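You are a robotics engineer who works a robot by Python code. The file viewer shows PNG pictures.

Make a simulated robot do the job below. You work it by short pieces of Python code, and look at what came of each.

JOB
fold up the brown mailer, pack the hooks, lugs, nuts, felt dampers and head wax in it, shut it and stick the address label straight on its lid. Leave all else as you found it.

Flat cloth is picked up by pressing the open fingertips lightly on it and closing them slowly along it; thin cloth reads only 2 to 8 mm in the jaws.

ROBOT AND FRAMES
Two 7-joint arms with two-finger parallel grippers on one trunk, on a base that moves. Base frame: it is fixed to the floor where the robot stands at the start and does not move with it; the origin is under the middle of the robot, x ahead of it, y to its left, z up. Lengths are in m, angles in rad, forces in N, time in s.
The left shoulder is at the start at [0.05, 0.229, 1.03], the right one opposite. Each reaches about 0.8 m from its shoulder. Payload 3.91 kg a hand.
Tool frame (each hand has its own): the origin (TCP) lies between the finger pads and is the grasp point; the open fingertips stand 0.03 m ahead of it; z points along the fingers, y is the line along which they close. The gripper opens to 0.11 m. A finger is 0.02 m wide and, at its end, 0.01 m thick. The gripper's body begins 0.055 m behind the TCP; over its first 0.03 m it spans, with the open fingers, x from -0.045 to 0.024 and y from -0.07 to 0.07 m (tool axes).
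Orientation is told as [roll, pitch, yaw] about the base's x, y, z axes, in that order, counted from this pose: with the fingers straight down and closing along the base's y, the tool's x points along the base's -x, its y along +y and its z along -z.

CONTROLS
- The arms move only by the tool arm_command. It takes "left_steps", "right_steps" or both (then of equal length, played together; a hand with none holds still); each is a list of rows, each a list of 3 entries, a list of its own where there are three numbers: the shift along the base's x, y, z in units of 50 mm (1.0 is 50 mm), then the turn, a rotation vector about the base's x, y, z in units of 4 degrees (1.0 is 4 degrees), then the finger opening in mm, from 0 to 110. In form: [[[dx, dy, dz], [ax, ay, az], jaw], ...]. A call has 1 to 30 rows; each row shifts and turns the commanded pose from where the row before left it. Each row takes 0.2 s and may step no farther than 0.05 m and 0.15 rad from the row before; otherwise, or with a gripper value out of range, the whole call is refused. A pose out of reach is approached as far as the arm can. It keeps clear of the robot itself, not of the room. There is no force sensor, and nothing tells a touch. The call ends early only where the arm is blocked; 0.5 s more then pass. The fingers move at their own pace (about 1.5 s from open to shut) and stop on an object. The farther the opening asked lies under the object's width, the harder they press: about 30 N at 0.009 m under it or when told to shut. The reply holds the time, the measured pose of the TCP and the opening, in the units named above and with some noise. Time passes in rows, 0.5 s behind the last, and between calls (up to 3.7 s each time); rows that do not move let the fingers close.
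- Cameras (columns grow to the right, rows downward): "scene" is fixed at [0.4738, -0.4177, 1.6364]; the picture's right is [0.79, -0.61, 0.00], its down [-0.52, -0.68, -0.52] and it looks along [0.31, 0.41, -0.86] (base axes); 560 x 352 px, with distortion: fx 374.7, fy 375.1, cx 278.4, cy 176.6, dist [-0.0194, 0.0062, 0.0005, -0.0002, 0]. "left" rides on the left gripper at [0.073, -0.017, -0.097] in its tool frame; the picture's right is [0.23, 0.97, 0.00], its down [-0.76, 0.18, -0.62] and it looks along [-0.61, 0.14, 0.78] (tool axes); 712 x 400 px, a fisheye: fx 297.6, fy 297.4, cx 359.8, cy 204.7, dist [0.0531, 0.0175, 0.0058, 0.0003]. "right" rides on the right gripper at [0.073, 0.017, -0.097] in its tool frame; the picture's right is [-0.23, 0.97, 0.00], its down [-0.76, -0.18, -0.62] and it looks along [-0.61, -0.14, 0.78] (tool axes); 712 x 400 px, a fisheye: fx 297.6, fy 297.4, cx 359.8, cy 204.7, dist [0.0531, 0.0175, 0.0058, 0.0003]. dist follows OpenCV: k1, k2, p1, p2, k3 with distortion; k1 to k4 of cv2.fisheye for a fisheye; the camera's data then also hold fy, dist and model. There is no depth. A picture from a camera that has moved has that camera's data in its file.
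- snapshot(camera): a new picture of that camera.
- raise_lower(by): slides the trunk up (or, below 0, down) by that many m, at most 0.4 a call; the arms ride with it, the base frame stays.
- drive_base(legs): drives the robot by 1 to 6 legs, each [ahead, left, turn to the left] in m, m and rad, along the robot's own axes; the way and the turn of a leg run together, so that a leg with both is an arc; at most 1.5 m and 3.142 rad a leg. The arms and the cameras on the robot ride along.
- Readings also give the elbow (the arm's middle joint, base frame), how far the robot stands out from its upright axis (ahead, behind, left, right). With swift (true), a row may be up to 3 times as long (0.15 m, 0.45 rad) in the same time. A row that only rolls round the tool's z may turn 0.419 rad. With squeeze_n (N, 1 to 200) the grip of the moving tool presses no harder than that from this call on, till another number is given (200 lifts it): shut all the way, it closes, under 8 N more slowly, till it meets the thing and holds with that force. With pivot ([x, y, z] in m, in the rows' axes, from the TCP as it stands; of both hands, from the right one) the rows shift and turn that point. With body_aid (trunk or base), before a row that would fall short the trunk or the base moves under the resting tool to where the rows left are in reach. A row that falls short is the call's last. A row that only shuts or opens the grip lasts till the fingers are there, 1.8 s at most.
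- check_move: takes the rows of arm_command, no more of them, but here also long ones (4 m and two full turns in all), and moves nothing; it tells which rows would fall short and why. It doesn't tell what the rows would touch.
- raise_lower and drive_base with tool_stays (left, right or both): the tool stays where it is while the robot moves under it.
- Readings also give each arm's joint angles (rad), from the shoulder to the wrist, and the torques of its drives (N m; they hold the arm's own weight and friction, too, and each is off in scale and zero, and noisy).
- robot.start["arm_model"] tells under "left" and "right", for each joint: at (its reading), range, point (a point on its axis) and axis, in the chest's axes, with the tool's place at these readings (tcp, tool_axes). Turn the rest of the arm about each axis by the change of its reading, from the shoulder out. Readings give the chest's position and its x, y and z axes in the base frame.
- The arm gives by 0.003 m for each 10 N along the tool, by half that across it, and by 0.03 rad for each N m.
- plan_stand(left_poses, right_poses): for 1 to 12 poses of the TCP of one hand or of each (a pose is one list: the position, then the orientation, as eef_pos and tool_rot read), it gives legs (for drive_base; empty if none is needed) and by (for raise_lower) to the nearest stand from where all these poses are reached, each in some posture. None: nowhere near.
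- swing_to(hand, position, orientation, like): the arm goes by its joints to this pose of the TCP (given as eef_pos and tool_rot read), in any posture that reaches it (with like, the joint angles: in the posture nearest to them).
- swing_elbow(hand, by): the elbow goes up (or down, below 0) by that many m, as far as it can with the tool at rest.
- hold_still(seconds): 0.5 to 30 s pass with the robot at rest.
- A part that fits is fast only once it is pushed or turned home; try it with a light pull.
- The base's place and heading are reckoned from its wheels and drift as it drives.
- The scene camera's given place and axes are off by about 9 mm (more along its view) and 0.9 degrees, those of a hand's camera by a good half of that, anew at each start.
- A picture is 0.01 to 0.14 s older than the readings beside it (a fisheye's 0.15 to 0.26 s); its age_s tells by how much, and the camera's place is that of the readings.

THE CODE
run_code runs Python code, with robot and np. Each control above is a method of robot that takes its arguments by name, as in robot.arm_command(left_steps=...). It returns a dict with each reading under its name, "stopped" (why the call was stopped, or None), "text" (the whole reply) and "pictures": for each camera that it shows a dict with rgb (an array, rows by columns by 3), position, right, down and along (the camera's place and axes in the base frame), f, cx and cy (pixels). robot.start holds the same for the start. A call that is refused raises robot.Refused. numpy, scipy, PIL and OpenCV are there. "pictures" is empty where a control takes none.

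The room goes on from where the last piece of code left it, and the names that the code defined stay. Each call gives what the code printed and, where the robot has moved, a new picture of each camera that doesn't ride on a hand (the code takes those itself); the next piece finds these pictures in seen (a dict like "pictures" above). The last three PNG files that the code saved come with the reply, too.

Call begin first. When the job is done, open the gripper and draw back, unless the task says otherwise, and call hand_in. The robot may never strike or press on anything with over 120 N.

Request:
begin()

```text
The code runs in /workdir/runs/start0.
time_s: 0.0
left_eef_pos: [0.4945, 0.2666, 0.9975]
left_tool_rot: [0.001, -0.001, 0.0]
left_finger_gap: 0.1096
left_joint angles: [1.667, 0.782, -1.203, 1.499, 1.613, -2.011, 0.738]
left_joint torques: [13.43, -0.89, 5.91, 0.11, 0.08, -0.04, 0.02]
left_elbow: [0.28, 0.4309, 1.0613]
right_eef_pos: [0.3913, -0.1422, 1.0319]
right_tool_rot: [0.001, 0.001, -0.001]
right_finger_gap: 0.1101
right_joint angles: [1.768, 0.634, -1.175, 1.843, -1.255, 2.011, -1.829]
right_joint torques: [7.36, -0.28, 6.53, -2.18, 0.05, -0.03, -0.03]
right_elbow: [0.3063, -0.4001, 1.0885]
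trunk travel left (down, up): [-0.25, 0.253]
robot x, y, heading: [-0.0015, -0.002, 0.001]
stands out: [0.543, 0.295, 0.505, 0.466]
chest position: [0.0002, -0.0, 1.0298]
chest axes: [[1.0, 0.0, 0.0], [0.0, 1.0, 0.0], [0.0, 0.0, 1.0]]
at 0 s; pictures: scene
```

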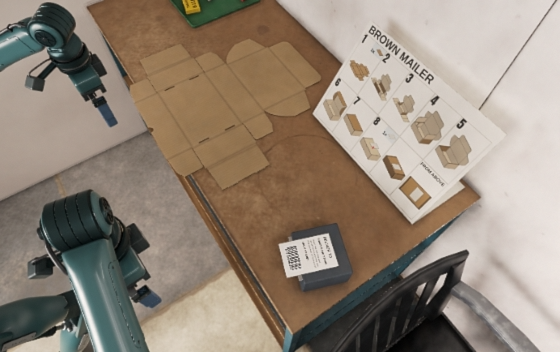

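```python
import json, time
from PIL import Image
print(robot.start.keys())
for k,v in robot.start.items():
    if k not in ('pictures','text'): print(k, v)
def save(p, name, scale=1):
    im=Image.fromarray(p['rgb'])
    if scale!=1: im=im.resize((int(im.width*scale),int(im.height*scale)),Image.LANCZOS)
    im.save(name)
for c in ['scene','left','right']:
    r=robot.snapshot(camera=c)
    p=r['pictures'][c]
    print({k:v for k,v in p.items() if k!='rgb'})
    save(p,c+'.png',2.5 if c=='scene' else 2)
```

```text
dict_keys(['stopped', 'text', 'time_s', 'left_eef_pos', 'left_tool_rot', 'left_finger_gap', 'left_joint angles', 'left_joint torques', 'left_elbow', 'right_eef_pos', 'right_tool_rot', 'right_finger_gap', 'right_joint angles', 'right_joint torques', 'right_elbow', 'trunk travel left (down, up)', 'robot x, y, heading', 'stands out', 'chest position', 'chest axes', 'pictures', 'arm_model'])
stopped None
time_s 0.0
left_eef_pos [0.4945, 0.2666, 0.9975]
left_tool_rot [0.001, -0.001, 0.0]
left_finger_gap 0.1096
left_joint angles [1.667, 0.782, -1.203, 1.499, 1.613, -2.011, 0.738]
left_joint torques [13.43, -0.89, 5.91, 0.11, 0.08, -0.04, 0.02]
left_elbow [0.28, 0.4309, 1.0613]
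right_eef_pos [0.3913, -0.1422, 1.0319]
right_tool_rot [0.001, 0.001, -0.001]
right_finger_gap 0.1101
right_joint angles [1.768, 0.634, -1.175, 1.843, -1.255, 2.011, -1.829]
right_joint torques [7.36, -0.28, 6.53, -2.18, 0.05, -0.03, -0.03]
right_elbow [0.3063, -0.4001, 1.0885]
trunk travel left (down, up) [-0.25, 0.253]
robot x, y, heading [-0.0015, -0.002, 0.001]
stands out [0.543, 0.295, 0.505, 0.466]
chest position [0.0002, -0.0, 1.0298]
chest axes [[1.0, 0.0, 0.0], [0.0, 1.0, 0.0], [0.0, 0.0, 1.0]]
arm_model {'left': {'at': [1.66714, 0.78261, -1.20271, 1.49871, 1.61234, -2.0101, 0.73827], 'range': [[-1.15192, 2.96706], [-0.40143, 2.56563], [-2.56563, 2.56563], [0.03491, 2.51327], [-2.86234, 2.86234], [-2.00713, 2.00713], [-3.00197, 3.00197]], 'point': [[0.05, 0.1646, 0.0], [0.05, 0.229, 0.0], [0.1156, 0.2946, 0.0063], [0.2812, 0.4343, 0.0296], [0.3587, 0.3909, 0.0711], [0.4952, 0.2666, 0.1579], [0.4952, 0.2666, 0.1029]], 'axis': [[0.0, -1.0, 0.0], [-0.0962, 0.0, 0.9954], [-0.7058, -0.7051, -0.0682], [0.3423, -0.2552, -0.9043], [-0.6694, 0.6091, -0.4253], [-0.673, -0.7397, 0.0], [0.0, 0.0, 1.0]], 'slides': [False, False, False, False, False, False, False], 'tcp': [0.4952, 0.2666, -0.0321], 'tool_axes': [[-1.0, 0.0, 0.0], [0.0, 1.0, 0.0], [0.0, 0.0, -1.0]]}, 'right': {'at': [1.76732, 0.63373, -1.17443, 1.84254, -1.25437, 2.00992, -1.82945], 'range': [[-1.15192, 2.96706], [-0.40143, 2.56563], [-2.56563, 2.56563], [0.03491, 2.51327], [-2.86234, 2.86234], [-2.00713, 2.00713], [-3.00197, 3.00197]], 'point': [[0.05, -0.1646, 0.0], [0.05, -0.229, 0.0], [0.1235, -0.2841, 0.0146], [0.3042, -0.3977, 0.0585], [0.3441, -0.3211, 0.1049], [0.3913, -0.1426, 0.1917], [0.3913, -0.1426, 0.1367]], 'axis': [[0.0, -1.0, 0.0], [0.1952, 0.0, -0.9808], [0.7903, -0.5921, 0.1573], [-0.4043, -0.3111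, 0.8601], [0.2313, 0.875, 0.4252], [-0.9668, 0.2557, -0.0001], [0.0001, 0.0, -1.0]], 'slides': [False, False, False, False, False, False, False], 'tcp': [0.3913, -0.1426, 0.0017], 'tool_axes': [[-1.0, -0.0001, -0.0001], [-0.0001, 1.0, 0.0], [0.0001, 0.0, -1.0]]}}
{'position': array([ 0.4738, -0.4177,  1.6364]), 'right': array([ 0.793 , -0.6092,  0.    ]), 'down': array([-0.5217, -0.679 , -0.5165]), 'along': array([ 0.3147,  0.4096, -0.8563]), 'f': 374.7, 'cx': 278.4, 'cy': 176.6, 'fy': 375.1, 'dist': array([-0.0194,  0.0062,  0.0005, -0.0002,  0.    ]), 'model': 'radial', 'age_s': 0.073}
{'position': array([0.422 , 0.2494, 1.0938]), 'right': array([-2.277e-01,  9.737e-01, -9.000e-04]), 'down': array([0.7613, 0.1786, 0.6233]), 'along': array([ 0.6071,  0.1413, -0.782 ]), 'f': 297.6, 'cx': 359.8, 'cy': 204.7, 'fy': 297.4, 'dist': array([0.0531, 0.0175, 0.0058, 0.0003]), 'model': 'fisheye', 'age_s': 0.228}
{'position': array([ 0.3195, -0.1257,  1.1297]), 'right': array([ 0.2277,  0.9738, -0.0014]), 'down': array([ 0.7611, -0.177 ,  0.6241]), 'along': array([ 0.6074, -0.1431, -0.7814]), 'f': 297.6, 'cx': 359.8, 'cy': 204.7, 'fy': 297.4, 'dist': array([0.0531, 0.0175, 0.0058, 0.0003]), 'model': 'fisheye', 'age_s': 0.211}
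at 0 s; pictures: scene.png, left.png, right.png
```

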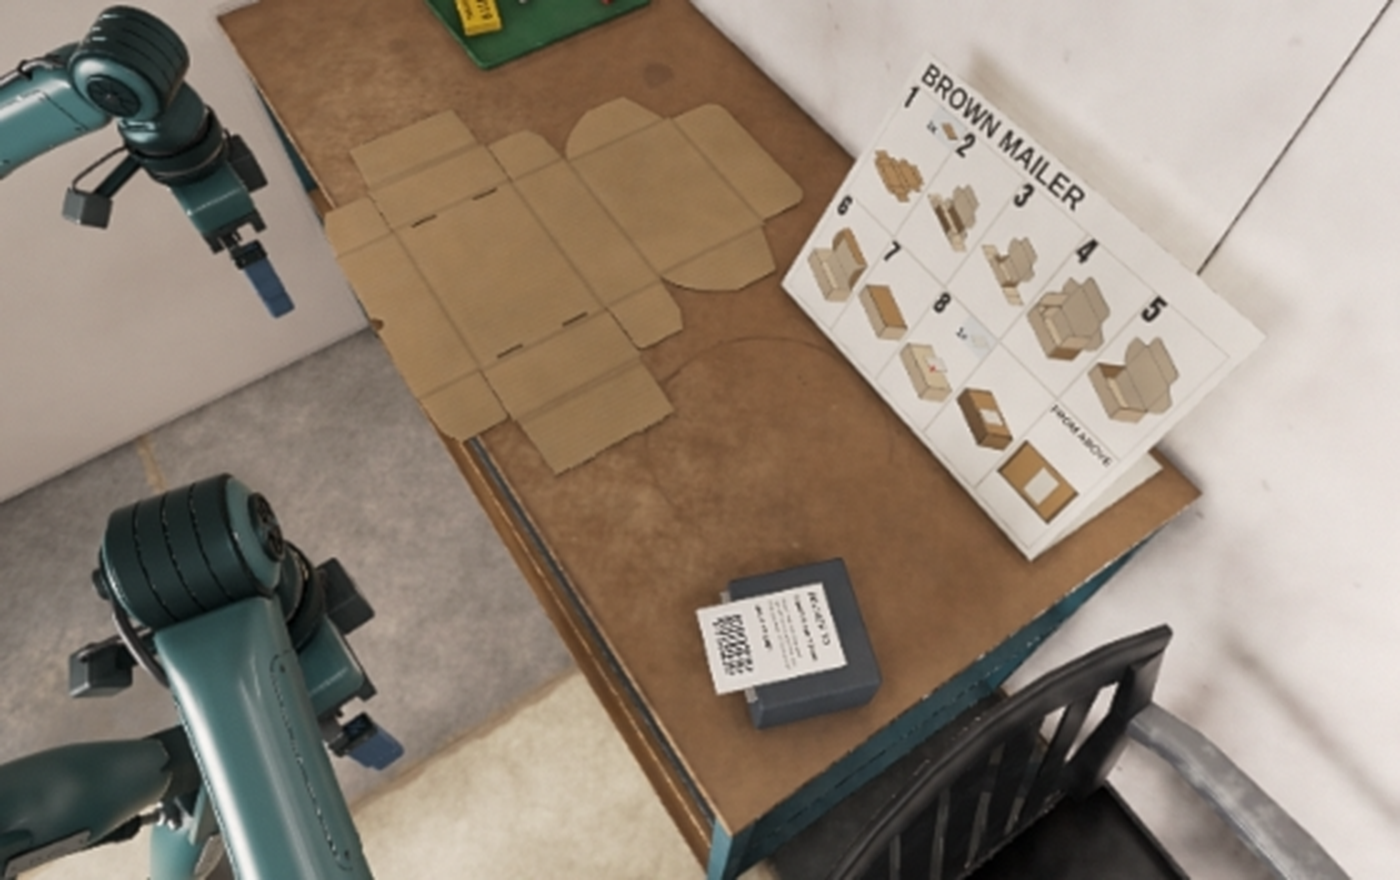

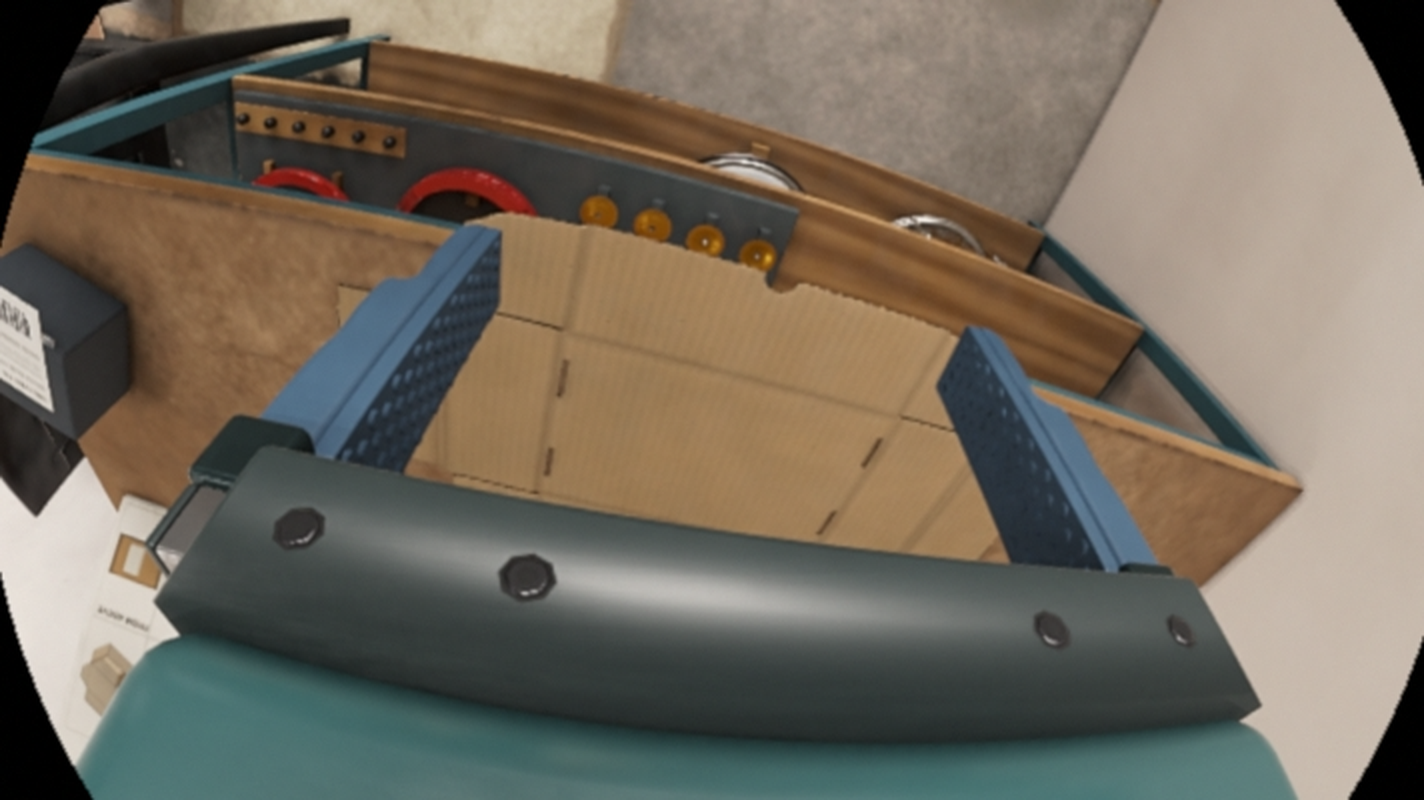

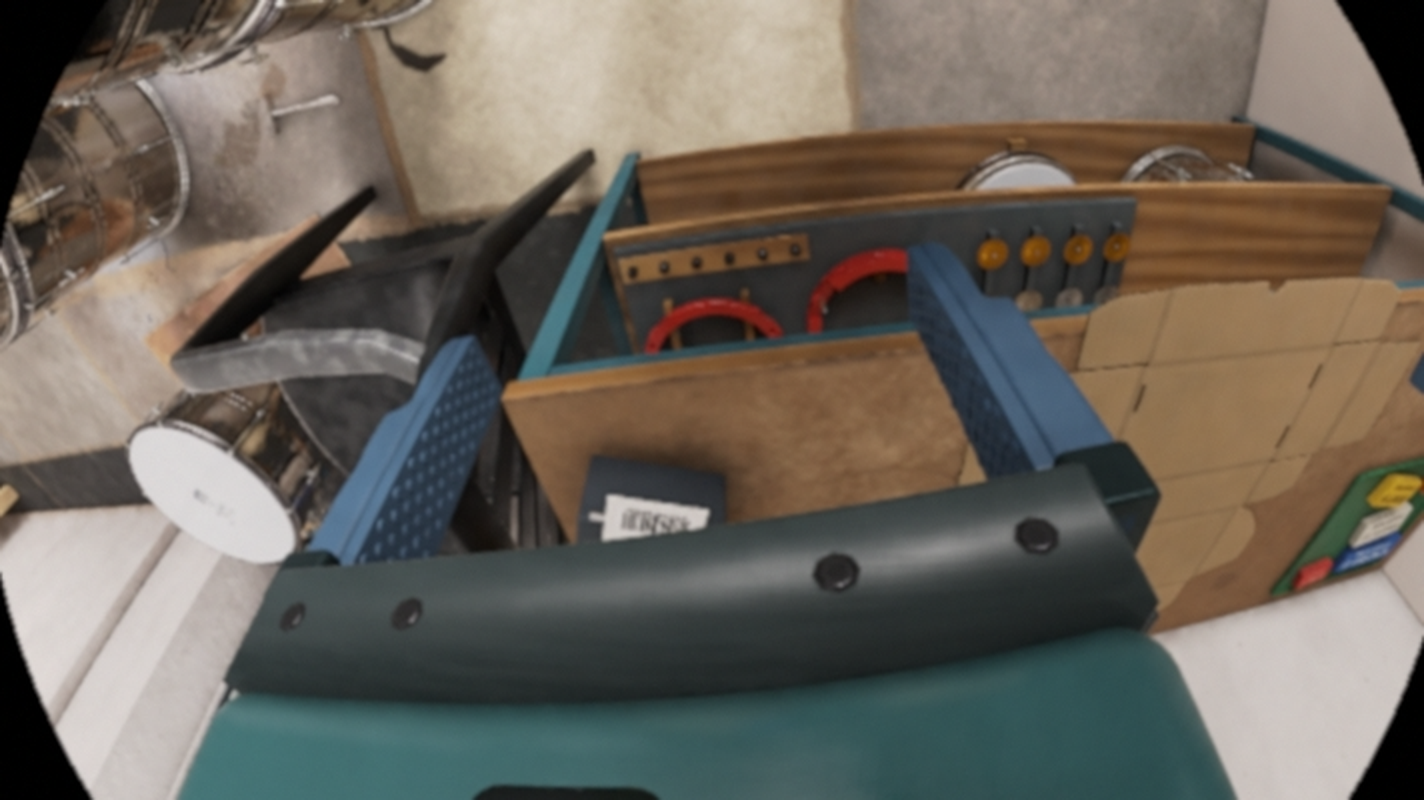

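```python
import cv2
from scipy.spatial.transform import Rotation as Rot
np.set_printoptions(precision=4, suppress=True, linewidth=150)
def Kmat(p): return np.array([[p['f'],0,p['cx']],[0,p.get('fy',p['f']),p['cy']],[0,0,1.]])
def Rcam(p):
    R=np.array([p['right'],p['down'],p['along']],float)
    u,s,vt=np.linalg.svd(R); return u@vt
def ray(p,uv):
    uv=np.array(uv,float).reshape(-1,1,2)
    if p['model']=='fisheye':
        xd=(uv[:,0,0]-p['cx'])/p['f']; yd=(uv[:,0,1]-p['cy'])/p['fy']
        td=np.hypot(xd,yd); th=td.copy(); k=p['dist']
        for i in range(20):
            f=th*(1+k[0]*th**2+k[1]*th**4+k[2]*th**6+k[3]*th**8)-td
            df=1+3*k[0]*th**2+5*k[1]*th**4+7*k[2]*th**6+9*k[3]*th**8
            th-=f/df
        s=np.sin(th)/np.maximum(td,1e-9)
        d=np.stack([xd*s,yd*s,np.cos(th)],1)
    else:
        n=cv2.undistortPoints(uv,Kmat(p),np.array(p['dist'],float))[:,0,:]
        d=np.c_[n,np.ones(len(n))]; d/=np.linalg.norm(d,axis=1)[:,None]
    d=d@Rcam(p)
    return d[0] if len(d)==1 else d
def proj(p,X):
    X=np.array(X,float); sh=X.shape; X=X.reshape(-1,3)
    c=(X-p['position'])@Rcam(p).T
    k=p['dist']
    if p['model']=='fisheye':
        r=np.hypot(c[:,0],c[:,1]); th=np.arctan2(r,c[:,2])
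        td=th*(1+k[0]*th**2+k[1]*th**4+k[2]*th**6+k[3]*th**8)
        s=td/np.maximum(r,1e-9)
        uv=np.stack([p['cx']+p['f']*c[:,0]*s,p['cy']+p['fy']*c[:,1]*s],1)
    else:
        x=c[:,0]/c[:,2]; y=c[:,1]/c[:,2]; r2=x*x+y*y
        q=1+k[0]*r2+k[1]*r2**2+k[4]*r2**3
        xd=x*q+2*k[2]*x*y+k[3]*(r2+2*x*x); yd=y*q+k[2]*(r2+2*y*y)+2*k[3]*x*y
        uv=np.stack([p['cx']+p['f']*xd,p['cy']+p['fy']*yd],1)
    return uv.reshape(sh[:-1]+(2,))
def onz(p,uv,z):
    d=ray(p,uv); o=p['position']
    if d.ndim==1: return o+d*(z-o[2])/d[2]
    return o+d*((z-o[2])/d[:,2])[:,None]
def tri(obs):
    A=np.zeros((3,3));b=np.zeros(3)
    for p,uv in obs:
        d=ray(p,uv);M=np.eye(3)-np.outer(d,d);A+=M;b+=M@p['position']
    X=np.linalg.solve(A,b)
    err=[np.linalg.norm((np.eye(3)-np.outer(ray(p,uv),ray(p,uv)))@(X-p['position'])) for p,uv in obs]
    return X,np.array(err)
def snap(c): return robot.snapshot(camera=c)['pictures'][c]
S0,L0,R0=snap('scene'),snap('left'),snap('right')
print(tri([(S0,(483/2.5,372/2.5)),(L0,(565/2,330/2)),(R0,(1146/2,366/2))]))
print(tri([(S0,(393/2.5,231/2.5)),(L0,(898/2,416/2)),(R0,(1328/2,343/2))]))
print(tri([(S0,(730/2.5,835/2.5)),(R0,(505/2,398/2))]))
print(tri([(S0,(220/2.5,17/2.5)),(L0,(1302/2,489/2))]))
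```

```text
(array([0.6501, 0.1977, 0.7597]), array([0.0221, 0.0099, 0.0155]))
(array([0.6811, 0.462 , 0.7424]), array([0.0271, 0.0124, 0.0174]))
(array([ 0.5611, -0.3449,  0.7731]), array([0.0152, 0.0152]))
(array([0.7047, 1.1917, 0.6656]), array([0.0031, 0.0031]))
at 0 s; pictures: none, as the robot has not moved
```

```python
from PIL import ImageDraw
def ortho(p,z,xr,yr,res=0.001,grid=0.05,name=None):
    xs=np.arange(xr[1],xr[0],-res); ys=np.arange(yr[1],yr[0],-res)
    X,Y=np.meshgrid(xs,ys,indexing='ij')
    uv=proj(p,np.stack([X,Y,np.full_like(X,z)],-1)).astype(np.float32)
    img=cv2.remap(p['rgb'],uv[...,0],uv[...,1],cv2.INTER_CUBIC)
    im=Image.fromarray(img); d=ImageDraw.Draw(im,'RGBA')
    if grid:
        for x in np.arange(np.ceil(xr[0]/grid)*grid,xr[1],grid):
            r=(xr[1]-x)/res; d.line([(0,r),(im.width,r)],fill=(0,255,255,60)); d.text((2,r),'%.2f'%x,fill=(255,255,0,255))
        for y in np.arange(np.ceil(yr[0]/grid)*grid,yr[1],grid):
            c=(yr[1]-y)/res; d.line([(c,0),(c,im.height)],fill=(0,255,255,60)); d.text((c+2,2),'%.2f'%y,fill=(255,255,0,255))
    if name: im.save(name)
    return im
def crop(p,box,scale,name):
    im=Image.fromarray(p['rgb']).crop(box); im=im.resize((int(im.width*scale),int(im.height*scale)),Image.LANCZOS); im.save(name)
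def avgsnap(c,n=6):
    ps=[snap(c) for i in range(n)]
    p=dict(ps[-1]); p['rgb']=np.mean([q['rgb'].astype(float) for q in ps],0).round().astype(np.uint8)
    for k in ['position','right','down','along']: p[k]=np.mean([q[k] for q in ps],0)
    return p
S0=avgsnap('scene')
ortho(S0,0.77,(0.45,1.25),(-0.45,1.0),name='o.png')
crop(S0,(300,15,520,235),5,'c.png')
```

```text
at 0 s; pictures: o.png, c.png
```

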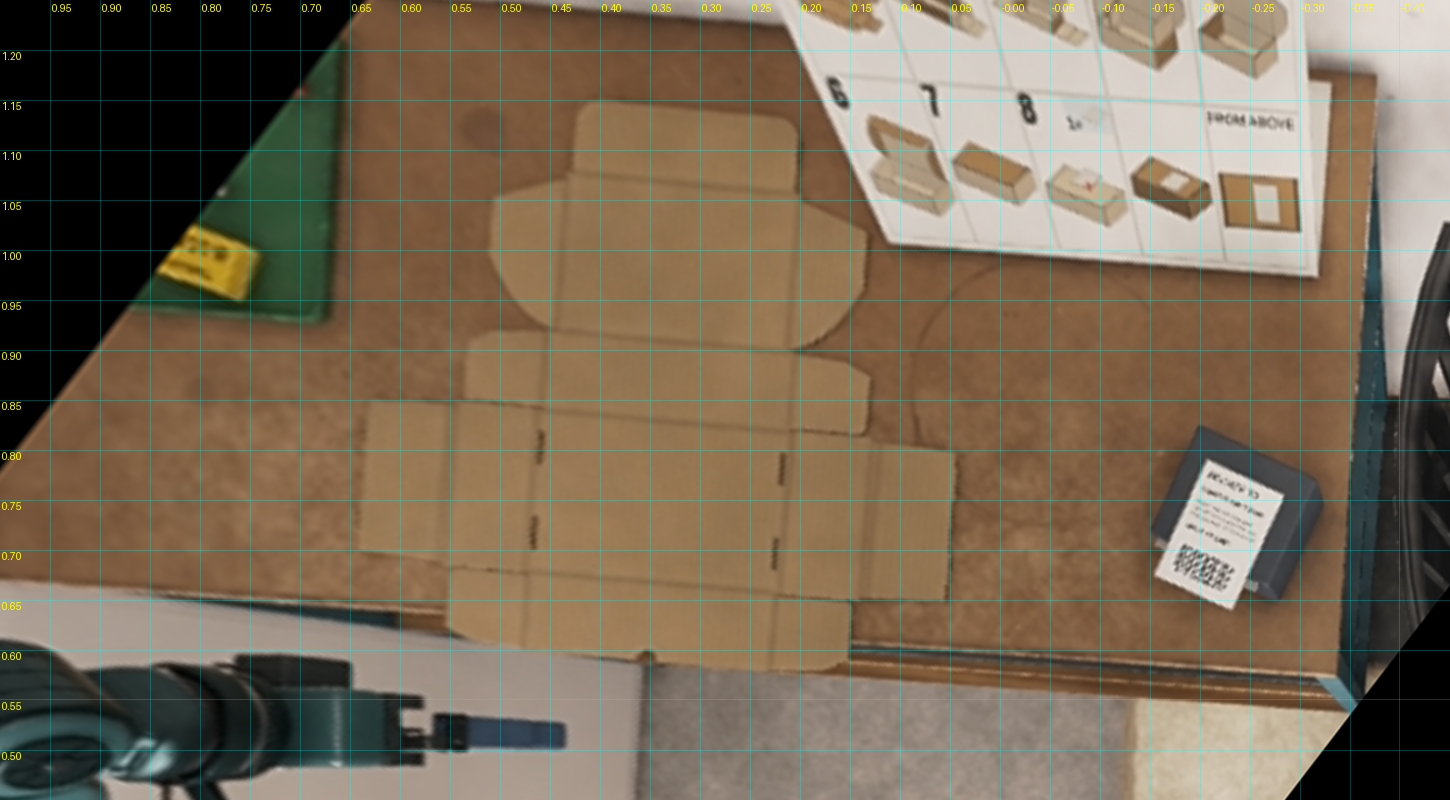

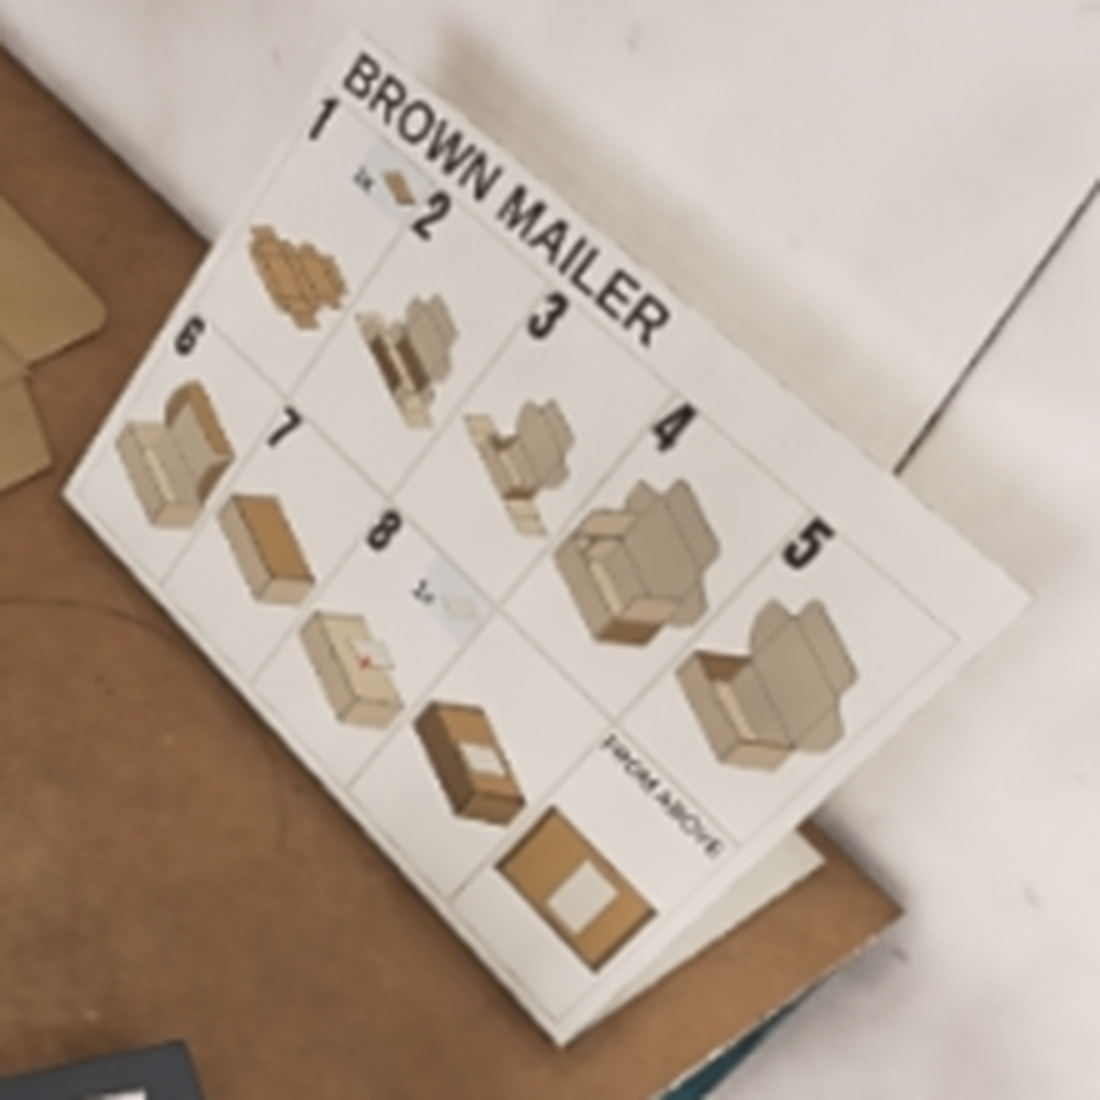

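```python
RD=np.diag([-1.,1,-1])
def rpy2R(r): return Rot.from_euler('xyz',r).as_matrix()@RD
def R2rpy(R): return Rot.from_matrix(R@RD.T).as_euler('xyz')
def Rx(a): return Rot.from_euler('x',a,degrees=True).as_matrix()
def Ry(a): return Rot.from_euler('y',a,degrees=True).as_matrix()
def Rz(a): return Rot.from_euler('z',a,degrees=True).as_matrix()
def nrm(v): v=np.array(v,float); return v/np.linalg.norm(v)
def frame(z,y=None,x=None):
    z=nrm(z)
    if y is not None:
        y=np.array(y,float); y=nrm(y-z*(y@z)); x=np.cross(y,z)
    else:
        x=np.array(x,float); x=nrm(x-z*(x@z)); y=np.cross(z,x)
    return np.stack([x,y,z],1)
ST={'r':robot.start}
CMD={}
def meas(h): r=ST['r']; return np.array(r[h+'_eef_pos'],float), rpy2R(r[h+'_tool_rot'])
def sync(h=None):
    for k in ([h] if h else ['left','right']):
        p,R=meas(k); CMD[k]=[p,R,CMD[k][2] if k in CMD else 110.]
sync()
def status(hs=('left','right')):
    r=ST['r']
    for h in hs:
        p,R=meas(h)
        print(h,'pos',p,'rpy',np.degrees(r[h+'_tool_rot']).round(1),'gap %.1f'%(r[h+'_finger_gap']*1e3),'err mm',((p-CMD[h][0])*1e3).round(1),'rerr',np.degrees(Rot.from_matrix(R@CMD[h][1].T).as_rotvec()).round(1),'\n    q',r[h+'_joint angles'],'tau',r[h+'_joint torques'],'elb',r[h+'_elbow'])
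    print('t',r['time_s'],'stopped',r['stopped'],'chest',r['chest position'])
def interp(start,wps,dp,da):
    # wps: list of (pos,R,jaw[,n]) ; returns list of absolute poses
    out=[]; p,R,j=start
    for w in wps:
        p2=p if w[0] is None else np.array(w[0],float); R2=R if w[1] is None else w[1]; j2=j if len(w)<3 or w[2] is None else w[2]
        rv=Rot.from_matrix(R2@R.T).as_rotvec()
        n=max(1,int(np.ceil(max(np.linalg.norm(p2-p)/dp,np.linalg.norm(rv)/da)-1e-6)))
        if len(w)>3 and w[3]: n=max(w[3],int(np.ceil(max(np.linalg.norm(p2-p)/0.049,np.linalg.norm(rv)/0.148))))
        for i in range(1,n+1):
            out.append((p+(p2-p)*i/n,Rot.from_rotvec(rv*i/n).as_matrix()@R,j2))
        p,R,j=p2,R2,j2
    return out
def torows(start,poses):
    rows=[];p,R,j=start
    for p2,R2,j2 in poses:
        rows.append([[float(a) for a in (p2-p)/0.05],[float(a) for a in np.degrees(Rot.from_matrix(R2@R.T).as_rotvec())/4],float(np.clip(j2,0,110))]); p,R=p2,R2
    return rows
def play(P,**kw):
    n=max(len(v) for v in P.values())
    for h in P: P[h]=P[h]+[P[h][-1]]*(n-len(P[h]))
    for i in range(0,n,30):
        a={h+'_steps':torows(CMD[h],P[h][i:i+30]) for h in P}
        r=robot.arm_command(**a,**kw); ST['r']=r
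        for h in P: CMD[h]=list(P[h][min(i+30,n)-1])
        if r['stopped']:
            print('STOPPED:',r['stopped']); 
            for h in P: sync(h)
            return False
    return True
def mv(left=None,right=None,dp=0.03,da=0.12,**kw):
    P={}
    for h,w in (('left',left),('right',right)):
        if w is None: continue
        if isinstance(w,tuple): w=[w]
        P[h]=interp(CMD[h],w,dp,da)
    return play(P,**kw)
def chk(left=None,right=None):
    a={}
    for h,w in (('left',left),('right',right)):
        if w is None: continue
        if isinstance(w,tuple): w=[w]
        a[h+'_steps']=torows(CMD[h],interp(CMD[h],w,10,10))
    r=robot.check_move(**a); print(r['text'])
chk(left=([0.5,0.45,1.1],Rz(35)@Ry(-45)@RD,110))
chk(right=([0.55,-0.12,1.1],Ry(-50)@RD,110))
```

```text
every row is in reach
every row is in reach
at 0 s; pictures: scene
```

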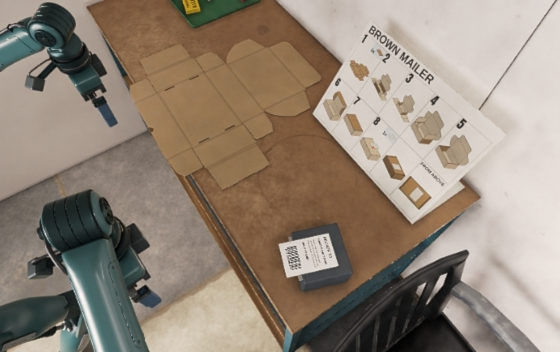

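```python
mv(left=([0.62,0.52,1.05],Rz(35)@Ry(-35)@RD,110),right=([0.72,-0.1,1.05],Ry(-40)@RD,110))
status()
def look(c,name=None,scale=2,n=3,flip=True):
    p=avgsnap(c,n)
    im=Image.fromarray(p['rgb']).resize((int(p['rgb'].shape[1]*scale),int(p['rgb'].shape[0]*scale)),Image.BICUBIC)
    if flip and c!='scene': im=im.rotate(180)
    im.save(name or c+'.png'); return p
L1=look('left');R1=look('right')
```

```text
left pos [0.6205 0.5193 1.0496] rpy [  0.1 -34.8  35. ] gap 109.6 err mm [ 0.5 -0.7 -0.4] rerr [-0.1  0.2  0. ] 
    q [1.845, 0.88, -1.419, 0.946, 1.133, -1.475, 0.616] tau [13.74, -2.55, 4.92, 1.06, -0.22, 0.42, 0.06] elb [0.2554, 0.4564, 1.0949]
right pos [ 0.7211 -0.1006  1.05  ] rpy [ -0.3 -39.8   0.2] gap 110.1 err mm [ 1.1 -0.6  0. ] rerr [-0.3  0.2  0. ] 
    q [1.859, 0.122, -1.557, 0.698, -1.817, 1.243, -2.527] tau [11.98, 1.5, 4.31, -0.75, -0.28, -0.54, 0.04] elb [0.3469, -0.2487, 1.1203]
t 2.9 stopped None chest [0.0002, -0.0001, 1.03]
at 3 s; pictures: scene, left.png, right.png
```

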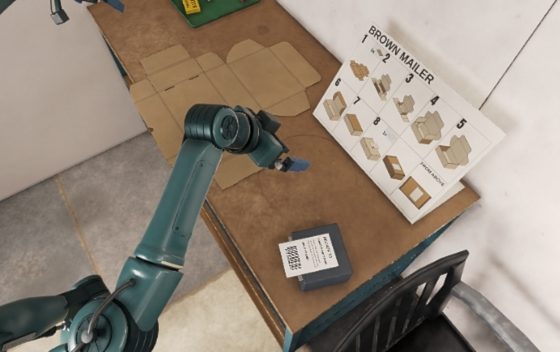

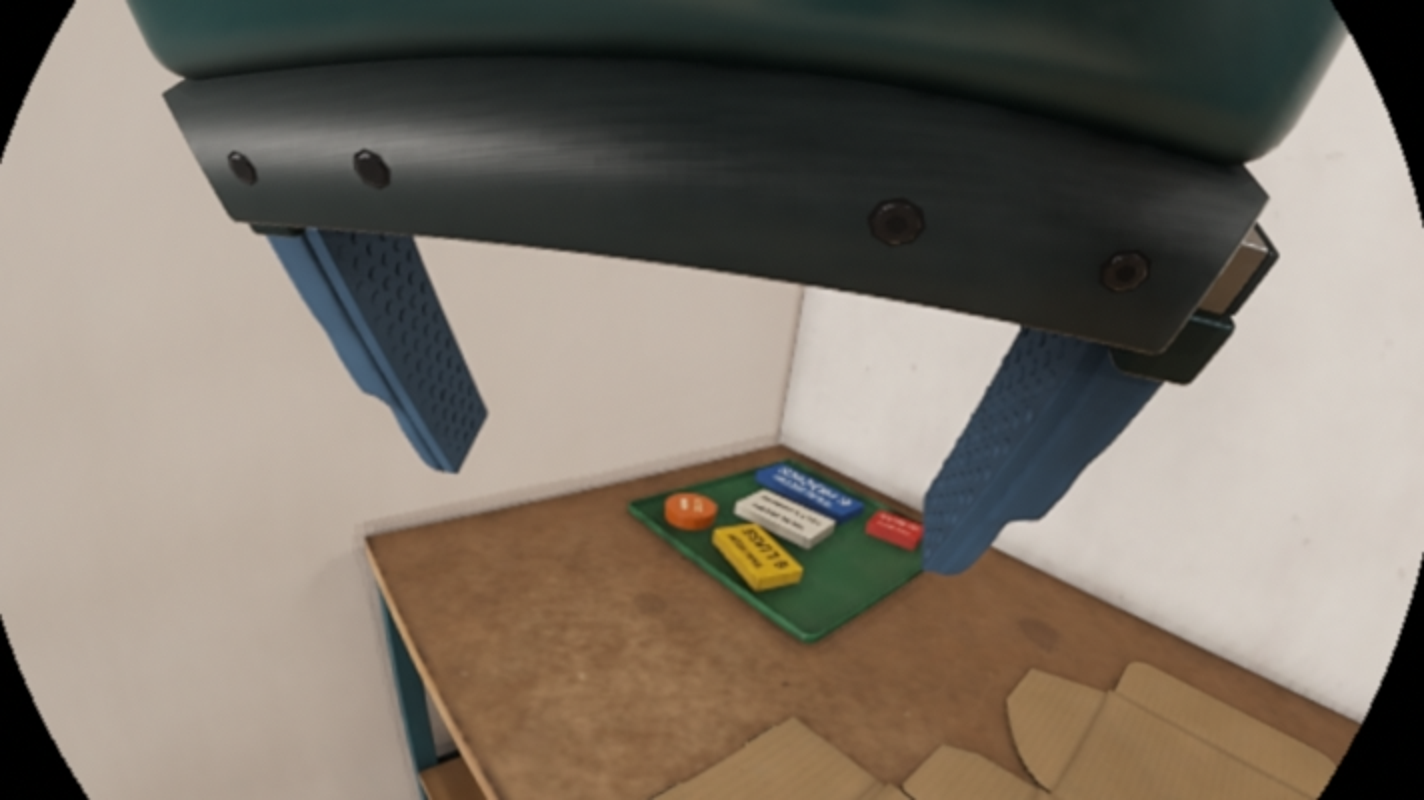

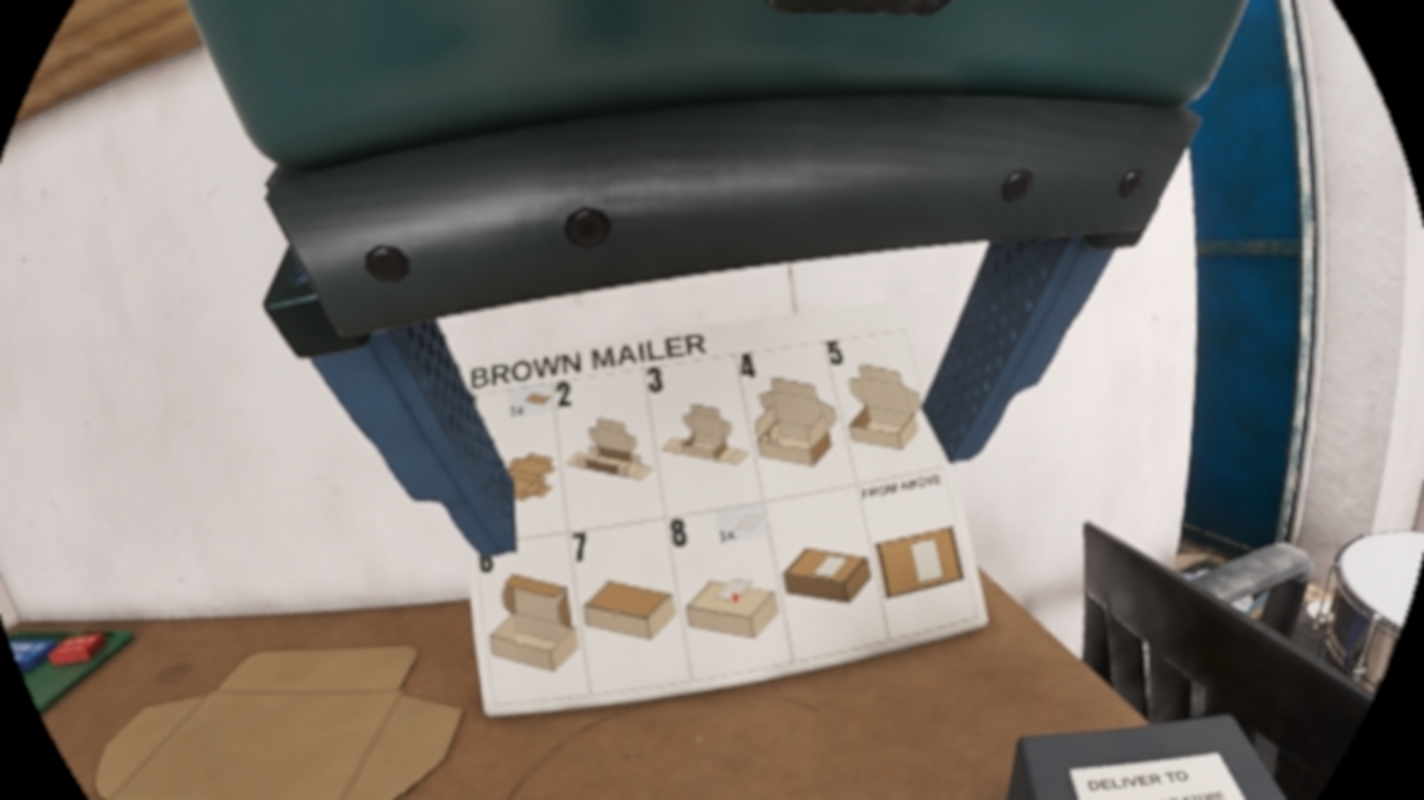

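```python
def upd(r): ST['r']=r; sync(); return r
r=upd(robot.raise_lower(by=0.12)); print(r['text'])
mv(left=([0.33,0.2,1.0],RD,110),right=([0.33,-0.2,1.0],RD,110))
status(); print(ST['r']['stands out'])
```

```text
time_s: 4.8
left_eef_pos: [0.6213, 0.5204, 1.1706]
left_tool_rot: [0.001, -0.608, 0.611]
left_finger_gap: 0.1096
left_joint angles: [1.852, 0.883, -1.436, 0.948, 1.143, -1.47, 0.62]
left_joint torques: [14.41, -3.31, 5.22, 0.61, -0.26, 0.3, -0.07]
left_elbow: [0.252, 0.456, 1.2144]
right_eef_pos: [0.7207, -0.1012, 1.1691]
right_tool_rot: [-0.007, -0.698, 0.003]
right_finger_gap: 0.1101
right_joint angles: [1.862, 0.129, -1.574, 0.712, -1.806, 1.234, -2.519]
right_joint torques: [12.04, 0.12, 5.27, -1.94, -0.16, -0.34, -0.04]
right_elbow: [0.3487, -0.2465, 1.2355]
trunk travel left (down, up): [-0.37, 0.133]
robot x, y, heading: [-0.0015, -0.002, 0.001]
stands out: [0.747, 0.295, 0.587, 0.31]
chest position: [0.0003, 0.0005, 1.1504]
chest axes: [[1.0, 0.0, -0.0001], [0.0, 1.0, 0.0], [0.0001, 0.0, 1.0]]
left pos [0.3299 0.1993 0.999 ] rpy [-0.1 -0.2  0.1] gap 109.6 err mm [-0.1 -0.7 -1. ] rerr [-0.1 -0.2  0.1] 
    q [1.634, 1.018, -1.471, 2.309, 1.695, -1.656, 1.302] tau [8.35, -0.38, 5.84, -0.41, 0.02, 0.06, 0.0] elb [0.2305, 0.4831, 1.1564]
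right pos [ 0.3295 -0.2006  0.9979] rpy [ 0.2 -0.2 -0.1] gap 110.1 err mm [-0.5 -0.6 -2.1] rerr [ 0.2 -0.2 -0.1] 
    q [1.78, 1.021, -1.632, 2.309, -1.412, 1.58, -1.855] tau [5.76, -1.63, 5.91, -2.03, 0.07, 0.05, 0.01] elb [0.2263, -0.4849, 1.1824]
t 8.5 stopped None chest [0.0002, -0.0005, 1.1449]
[0.374, 0.295, 0.542, 0.542]
at 8 s; pictures: scene
```

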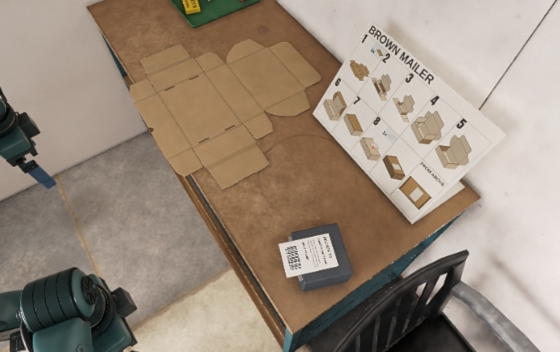

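```python
mv(right=([0.36,-0.2,0.95],Ry(35)@RD,110))
status(['right'])
R2=look('right')
ortho(R2,0.0,(-0.2,0.8),(-0.6,0.6),res=0.0015,grid=0.1,name='o.png')
```

```text
right pos [ 0.3601 -0.2011  0.949 ] rpy [ 0.4 34.9  0.1] gap 110.1 err mm [ 0.1 -1.1 -1. ] rerr [ 0.3 -0.1 -0.2] 
    q [1.576, 0.787, -1.702, 1.754, -1.082, 1.785, -2.149] tau [7.81, 0.18, 7.02, 0.46, 0.38, 0.37, -0.05] elb [0.2821, -0.4332, 1.1456]
t 10.0 stopped None chest [0.0006, -0.0005, 1.1449]
at 10 s; pictures: scene, right.png, o.png
```

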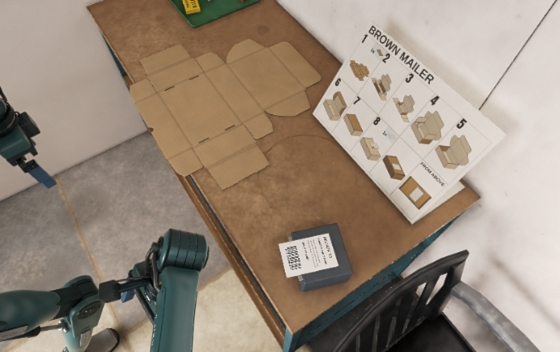

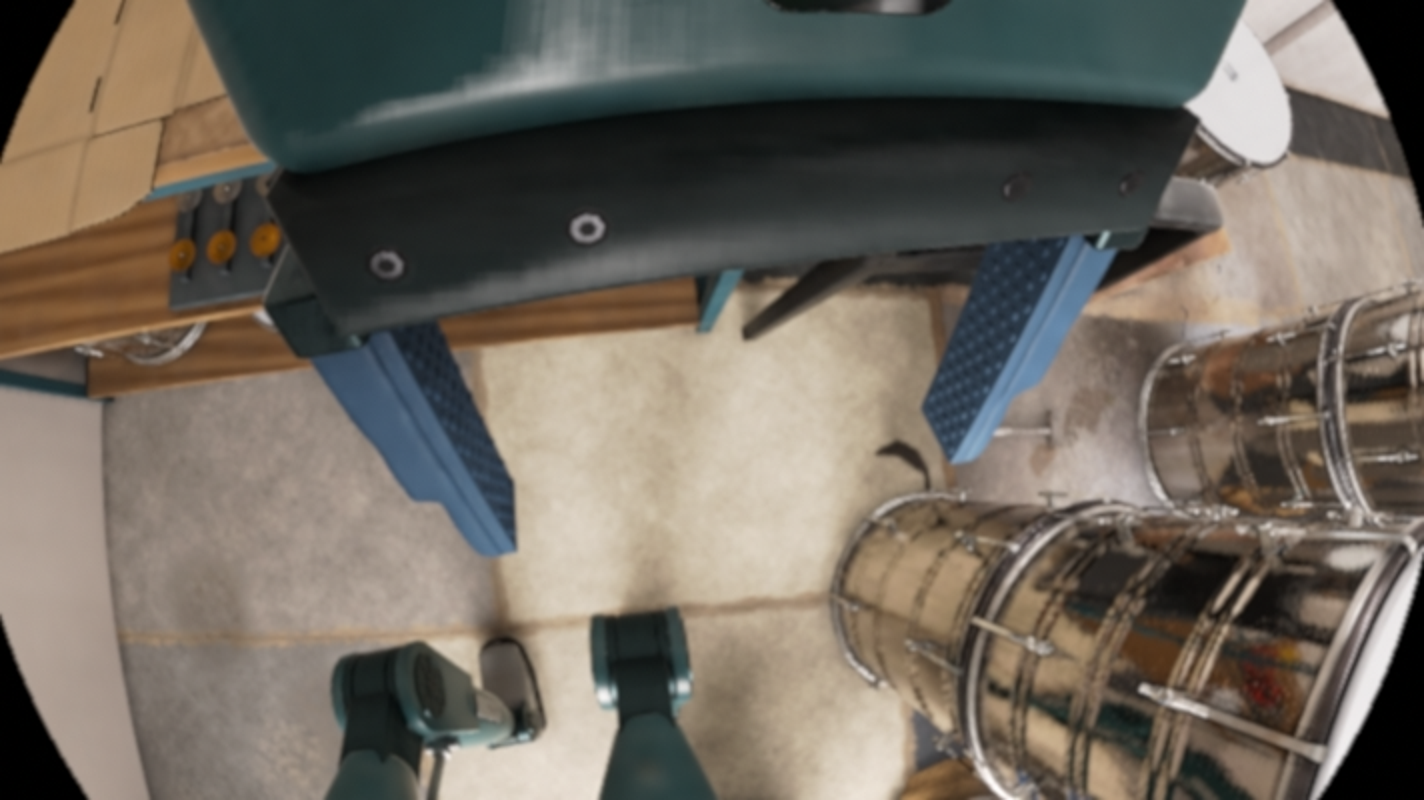

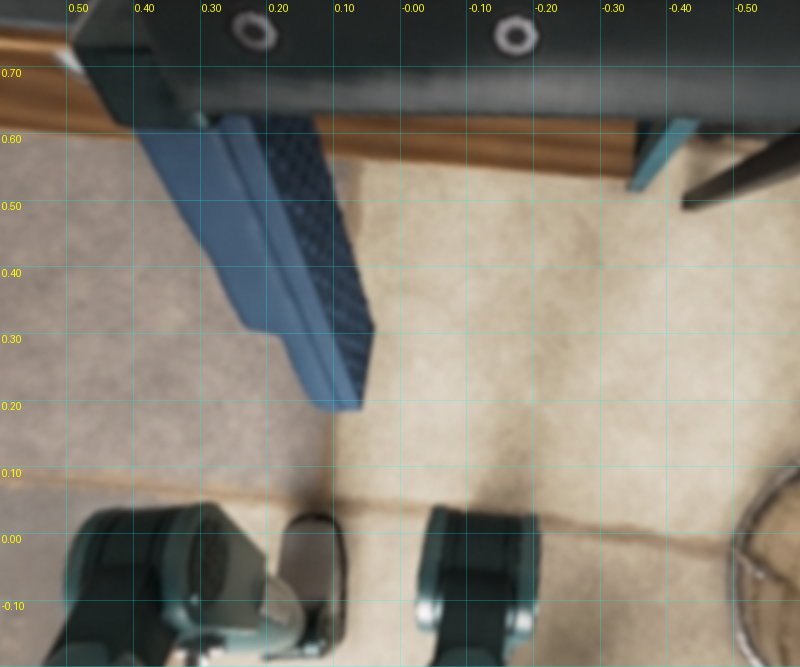

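```python
mv(right=([0.33,-0.2,1.0],RD,110))
r=upd(robot.drive_base(legs=[[0.05,0.37,0],[0.17,0,-0.07]])); print(r['text'])
```

```text
time_s: 16.7
left_eef_pos: [0.5634, 0.5475, 0.9985]
left_tool_rot: [-0.003, -0.003, -0.068]
left_finger_gap: 0.1096
left_joint angles: [1.644, 1.016, -1.461, 2.304, 1.714, -1.667, 1.297]
left_joint torques: [9.1, -0.29, 5.36, -0.84, 0.1, -0.03, 0.01]
left_elbow: [0.4803, 0.8353, 1.1576]
right_eef_pos: [0.5356, 0.1477, 0.9987]
right_tool_rot: [0.008, 0.0, -0.071]
right_finger_gap: 0.1101
right_joint angles: [1.794, 1.023, -1.627, 2.304, -1.393, 1.587, -1.861]
right_joint torques: [5.56, -1.22, 6.07, -1.46, 0.03, 0.07, -0.02]
right_elbow: [0.4095, -0.1277, 1.1784]
trunk travel left (down, up): [-0.36, 0.143]
robot x, y, heading: [0.2204, 0.3731, -0.07]
stands out: [0.375, 0.295, 0.542, 0.542]
chest position: [0.2208, 0.3702, 1.1404]
chest axes: [[0.9976, -0.0697, -0.0002], [0.0697, 0.9976, 0.0], [0.0002, 0.0, 1.0]]
at 17 s; pictures: scene
```

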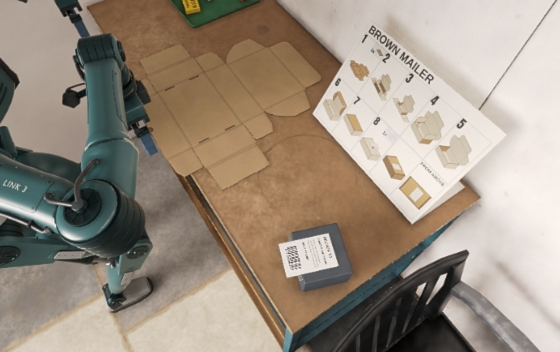

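```python
def avgsnap(c,n=4):
    rs=[robot.snapshot(camera=c) for i in range(n)]
    ps=[r['pictures'][c] for r in rs]
    p=dict(ps[-1]); p['rgb']=np.mean([q['rgb'].astype(float) for q in ps],0).round().astype(np.uint8)
    for k in ['position','right','down','along']: p[k]=np.mean([q[k] for q in ps],0)
    p['cam']=c
    return p
r=robot.snapshot(camera='left'); print(r.keys())
ps=[snap('left') for i in range(3)]
print([ (p['position'],p['rgb'].astype(float).mean()) for p in ps], np.abs(ps[0]['rgb'].astype(float)-ps[1]['rgb']).mean())
VL=[];VR=[]
for pos,yaw,pit in [([0.62,0.36,1.0],0,0),([0.68,0.36,0.9],0,0),([0.70,0.48,0.93],-50,0),([0.78,0.40,0.92],-10,-10),([0.66,0.36,0.9],35,0)]:
    mv(left=(pos,Rz(yaw)@Ry(pit)@RD,110)); robot.hold_still(seconds=0.5); VL.append(avgsnap('left'))
status(['left'])
mv(left=([0.56,0.6,1.0],RD,110))
W=Image.new('RGB',(712*2,400*3))
for i,p in enumerate(VL): W.paste(Image.fromarray(p['rgb']).rotate(180),((i%2)*712,(i//2)*400))
W.save('w.png')
```

```text
dict_keys(['stopped', 'text', 'taken', 'pictures'])
[(array([0.4906, 0.5356, 1.0947]), np.float64(91.82999063670412)), (array([0.4906, 0.5356, 1.0947]), np.float64(85.27168071161049)), (array([0.4906, 0.5356, 1.0947]), np.float64(87.8269136235955))] 6.572088014981273
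left pos [0.6603 0.3611 0.9009] rpy [-0.3 -0.1 35.1] gap 109.6 err mm [0.3 1.1 0.9] rerr [-0.2 -0.2  0.1] 
    q [1.365, 0.316, -1.525, 1.639, 1.374, -1.562, 2.002] tau [13.21, -0.5, 6.47, 1.23, 0.14, 0.09, -0.01] elb [0.585, 0.654, 1.0965]
t 28.8 stopped None chest [0.2213, 0.3717, 1.156]
at 32 s; pictures: scene, w.png
```

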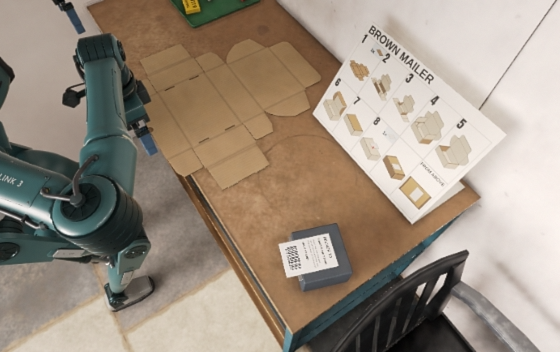

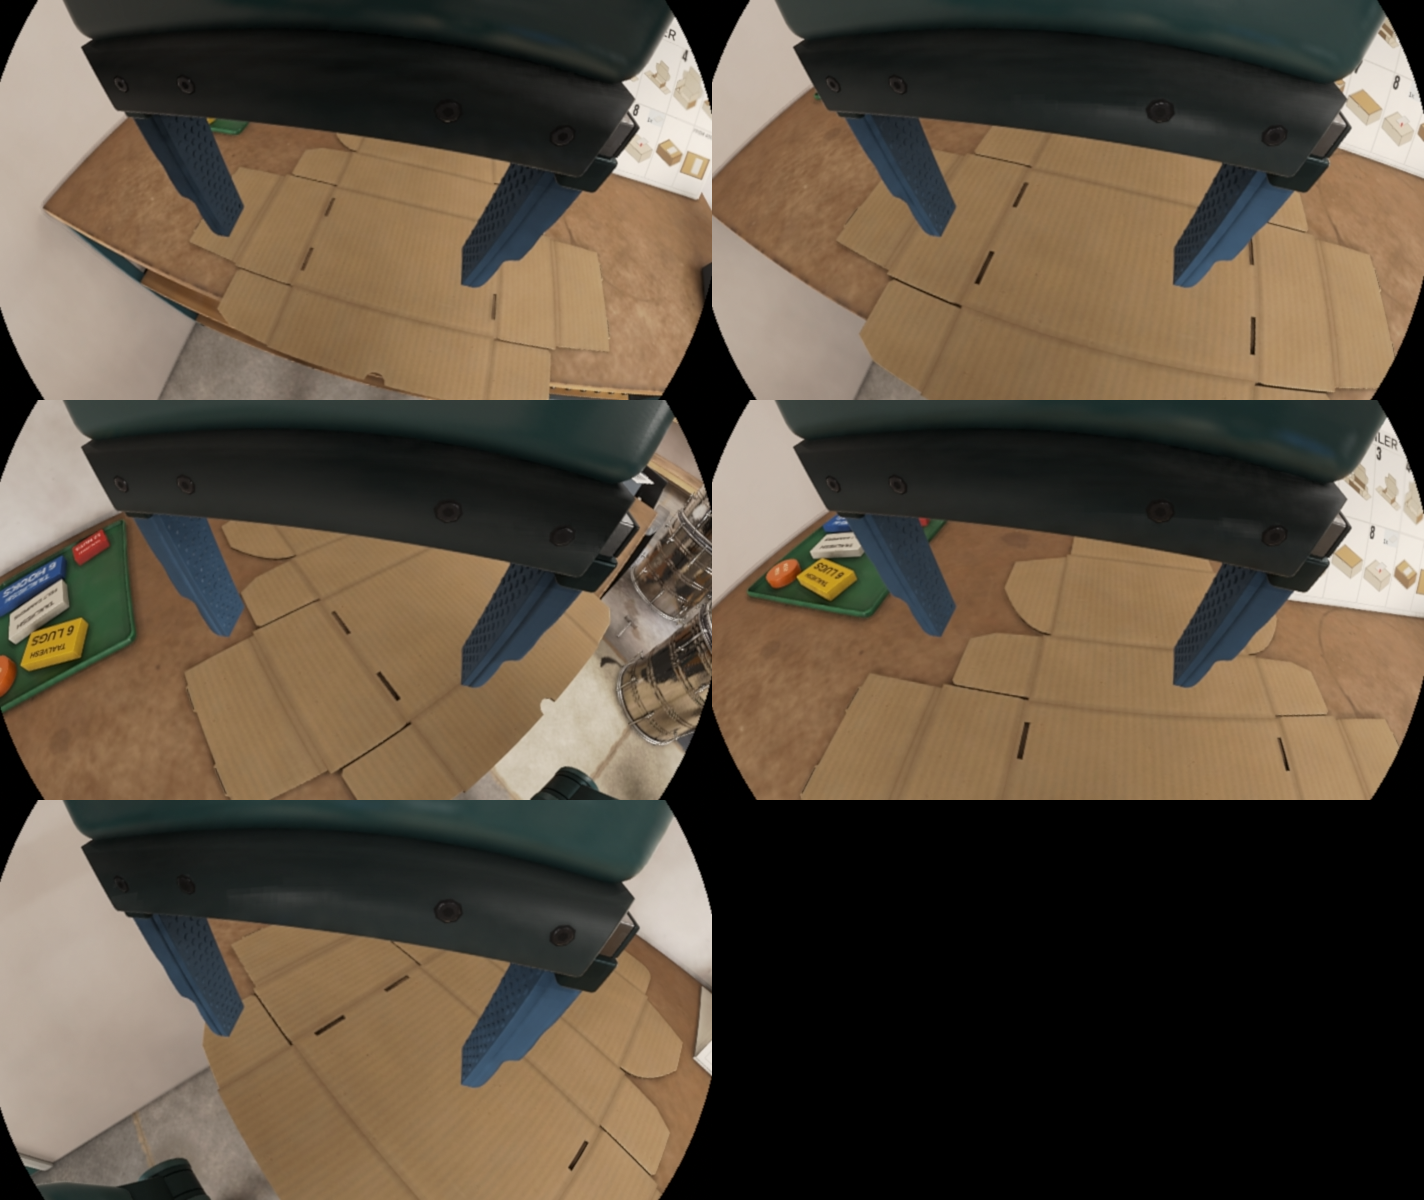

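```python
for pos,yaw,pit in [([0.62,0.32,1.0],0,0),([0.68,0.32,0.9],0,0),([0.68,0.2,0.93],50,0),([0.78,0.28,0.92],10,-10),([0.66,0.34,0.9],-35,0)]:
    mv(right=(pos,Rz(yaw)@Ry(pit)@RD,110)); robot.hold_still(seconds=0.5); VR.append(avgsnap('right'))
W=Image.new('RGB',(712*2,400*3))
for i,p in enumerate(VR): W.paste(Image.fromarray(p['rgb']).rotate(180),((i%2)*712,(i//2)*400))
W.save('w2.png')
mv(right=[([0.7,0.1,1.02],Ry(-20)@RD,110),([0.88,-0.02,1.0],Rz(-5)@Ry(-38)@RD,110)])
status(['right'])
robot.hold_still(seconds=0.5)
R3=look('right')
```

```text
right pos [ 0.8796 -0.0191  1.0008] rpy [ -0.3 -37.9  -4.8] gap 110.1 err mm [-0.4  0.9  0.8] rerr [-0.2  0.1  0.1] 
    q [1.613, 0.787, -1.649, 1.169, -1.829, 0.937, -2.639] tau [10.43, 0.39, 7.2, -0.48, -0.2, -0.57, 0.05] elb [0.4747, -0.0817, 1.1592]
t 47.1 stopped None chest [0.2208, 0.3727, 1.1508]
at 48 s; pictures: scene, w2.png, right.png
```

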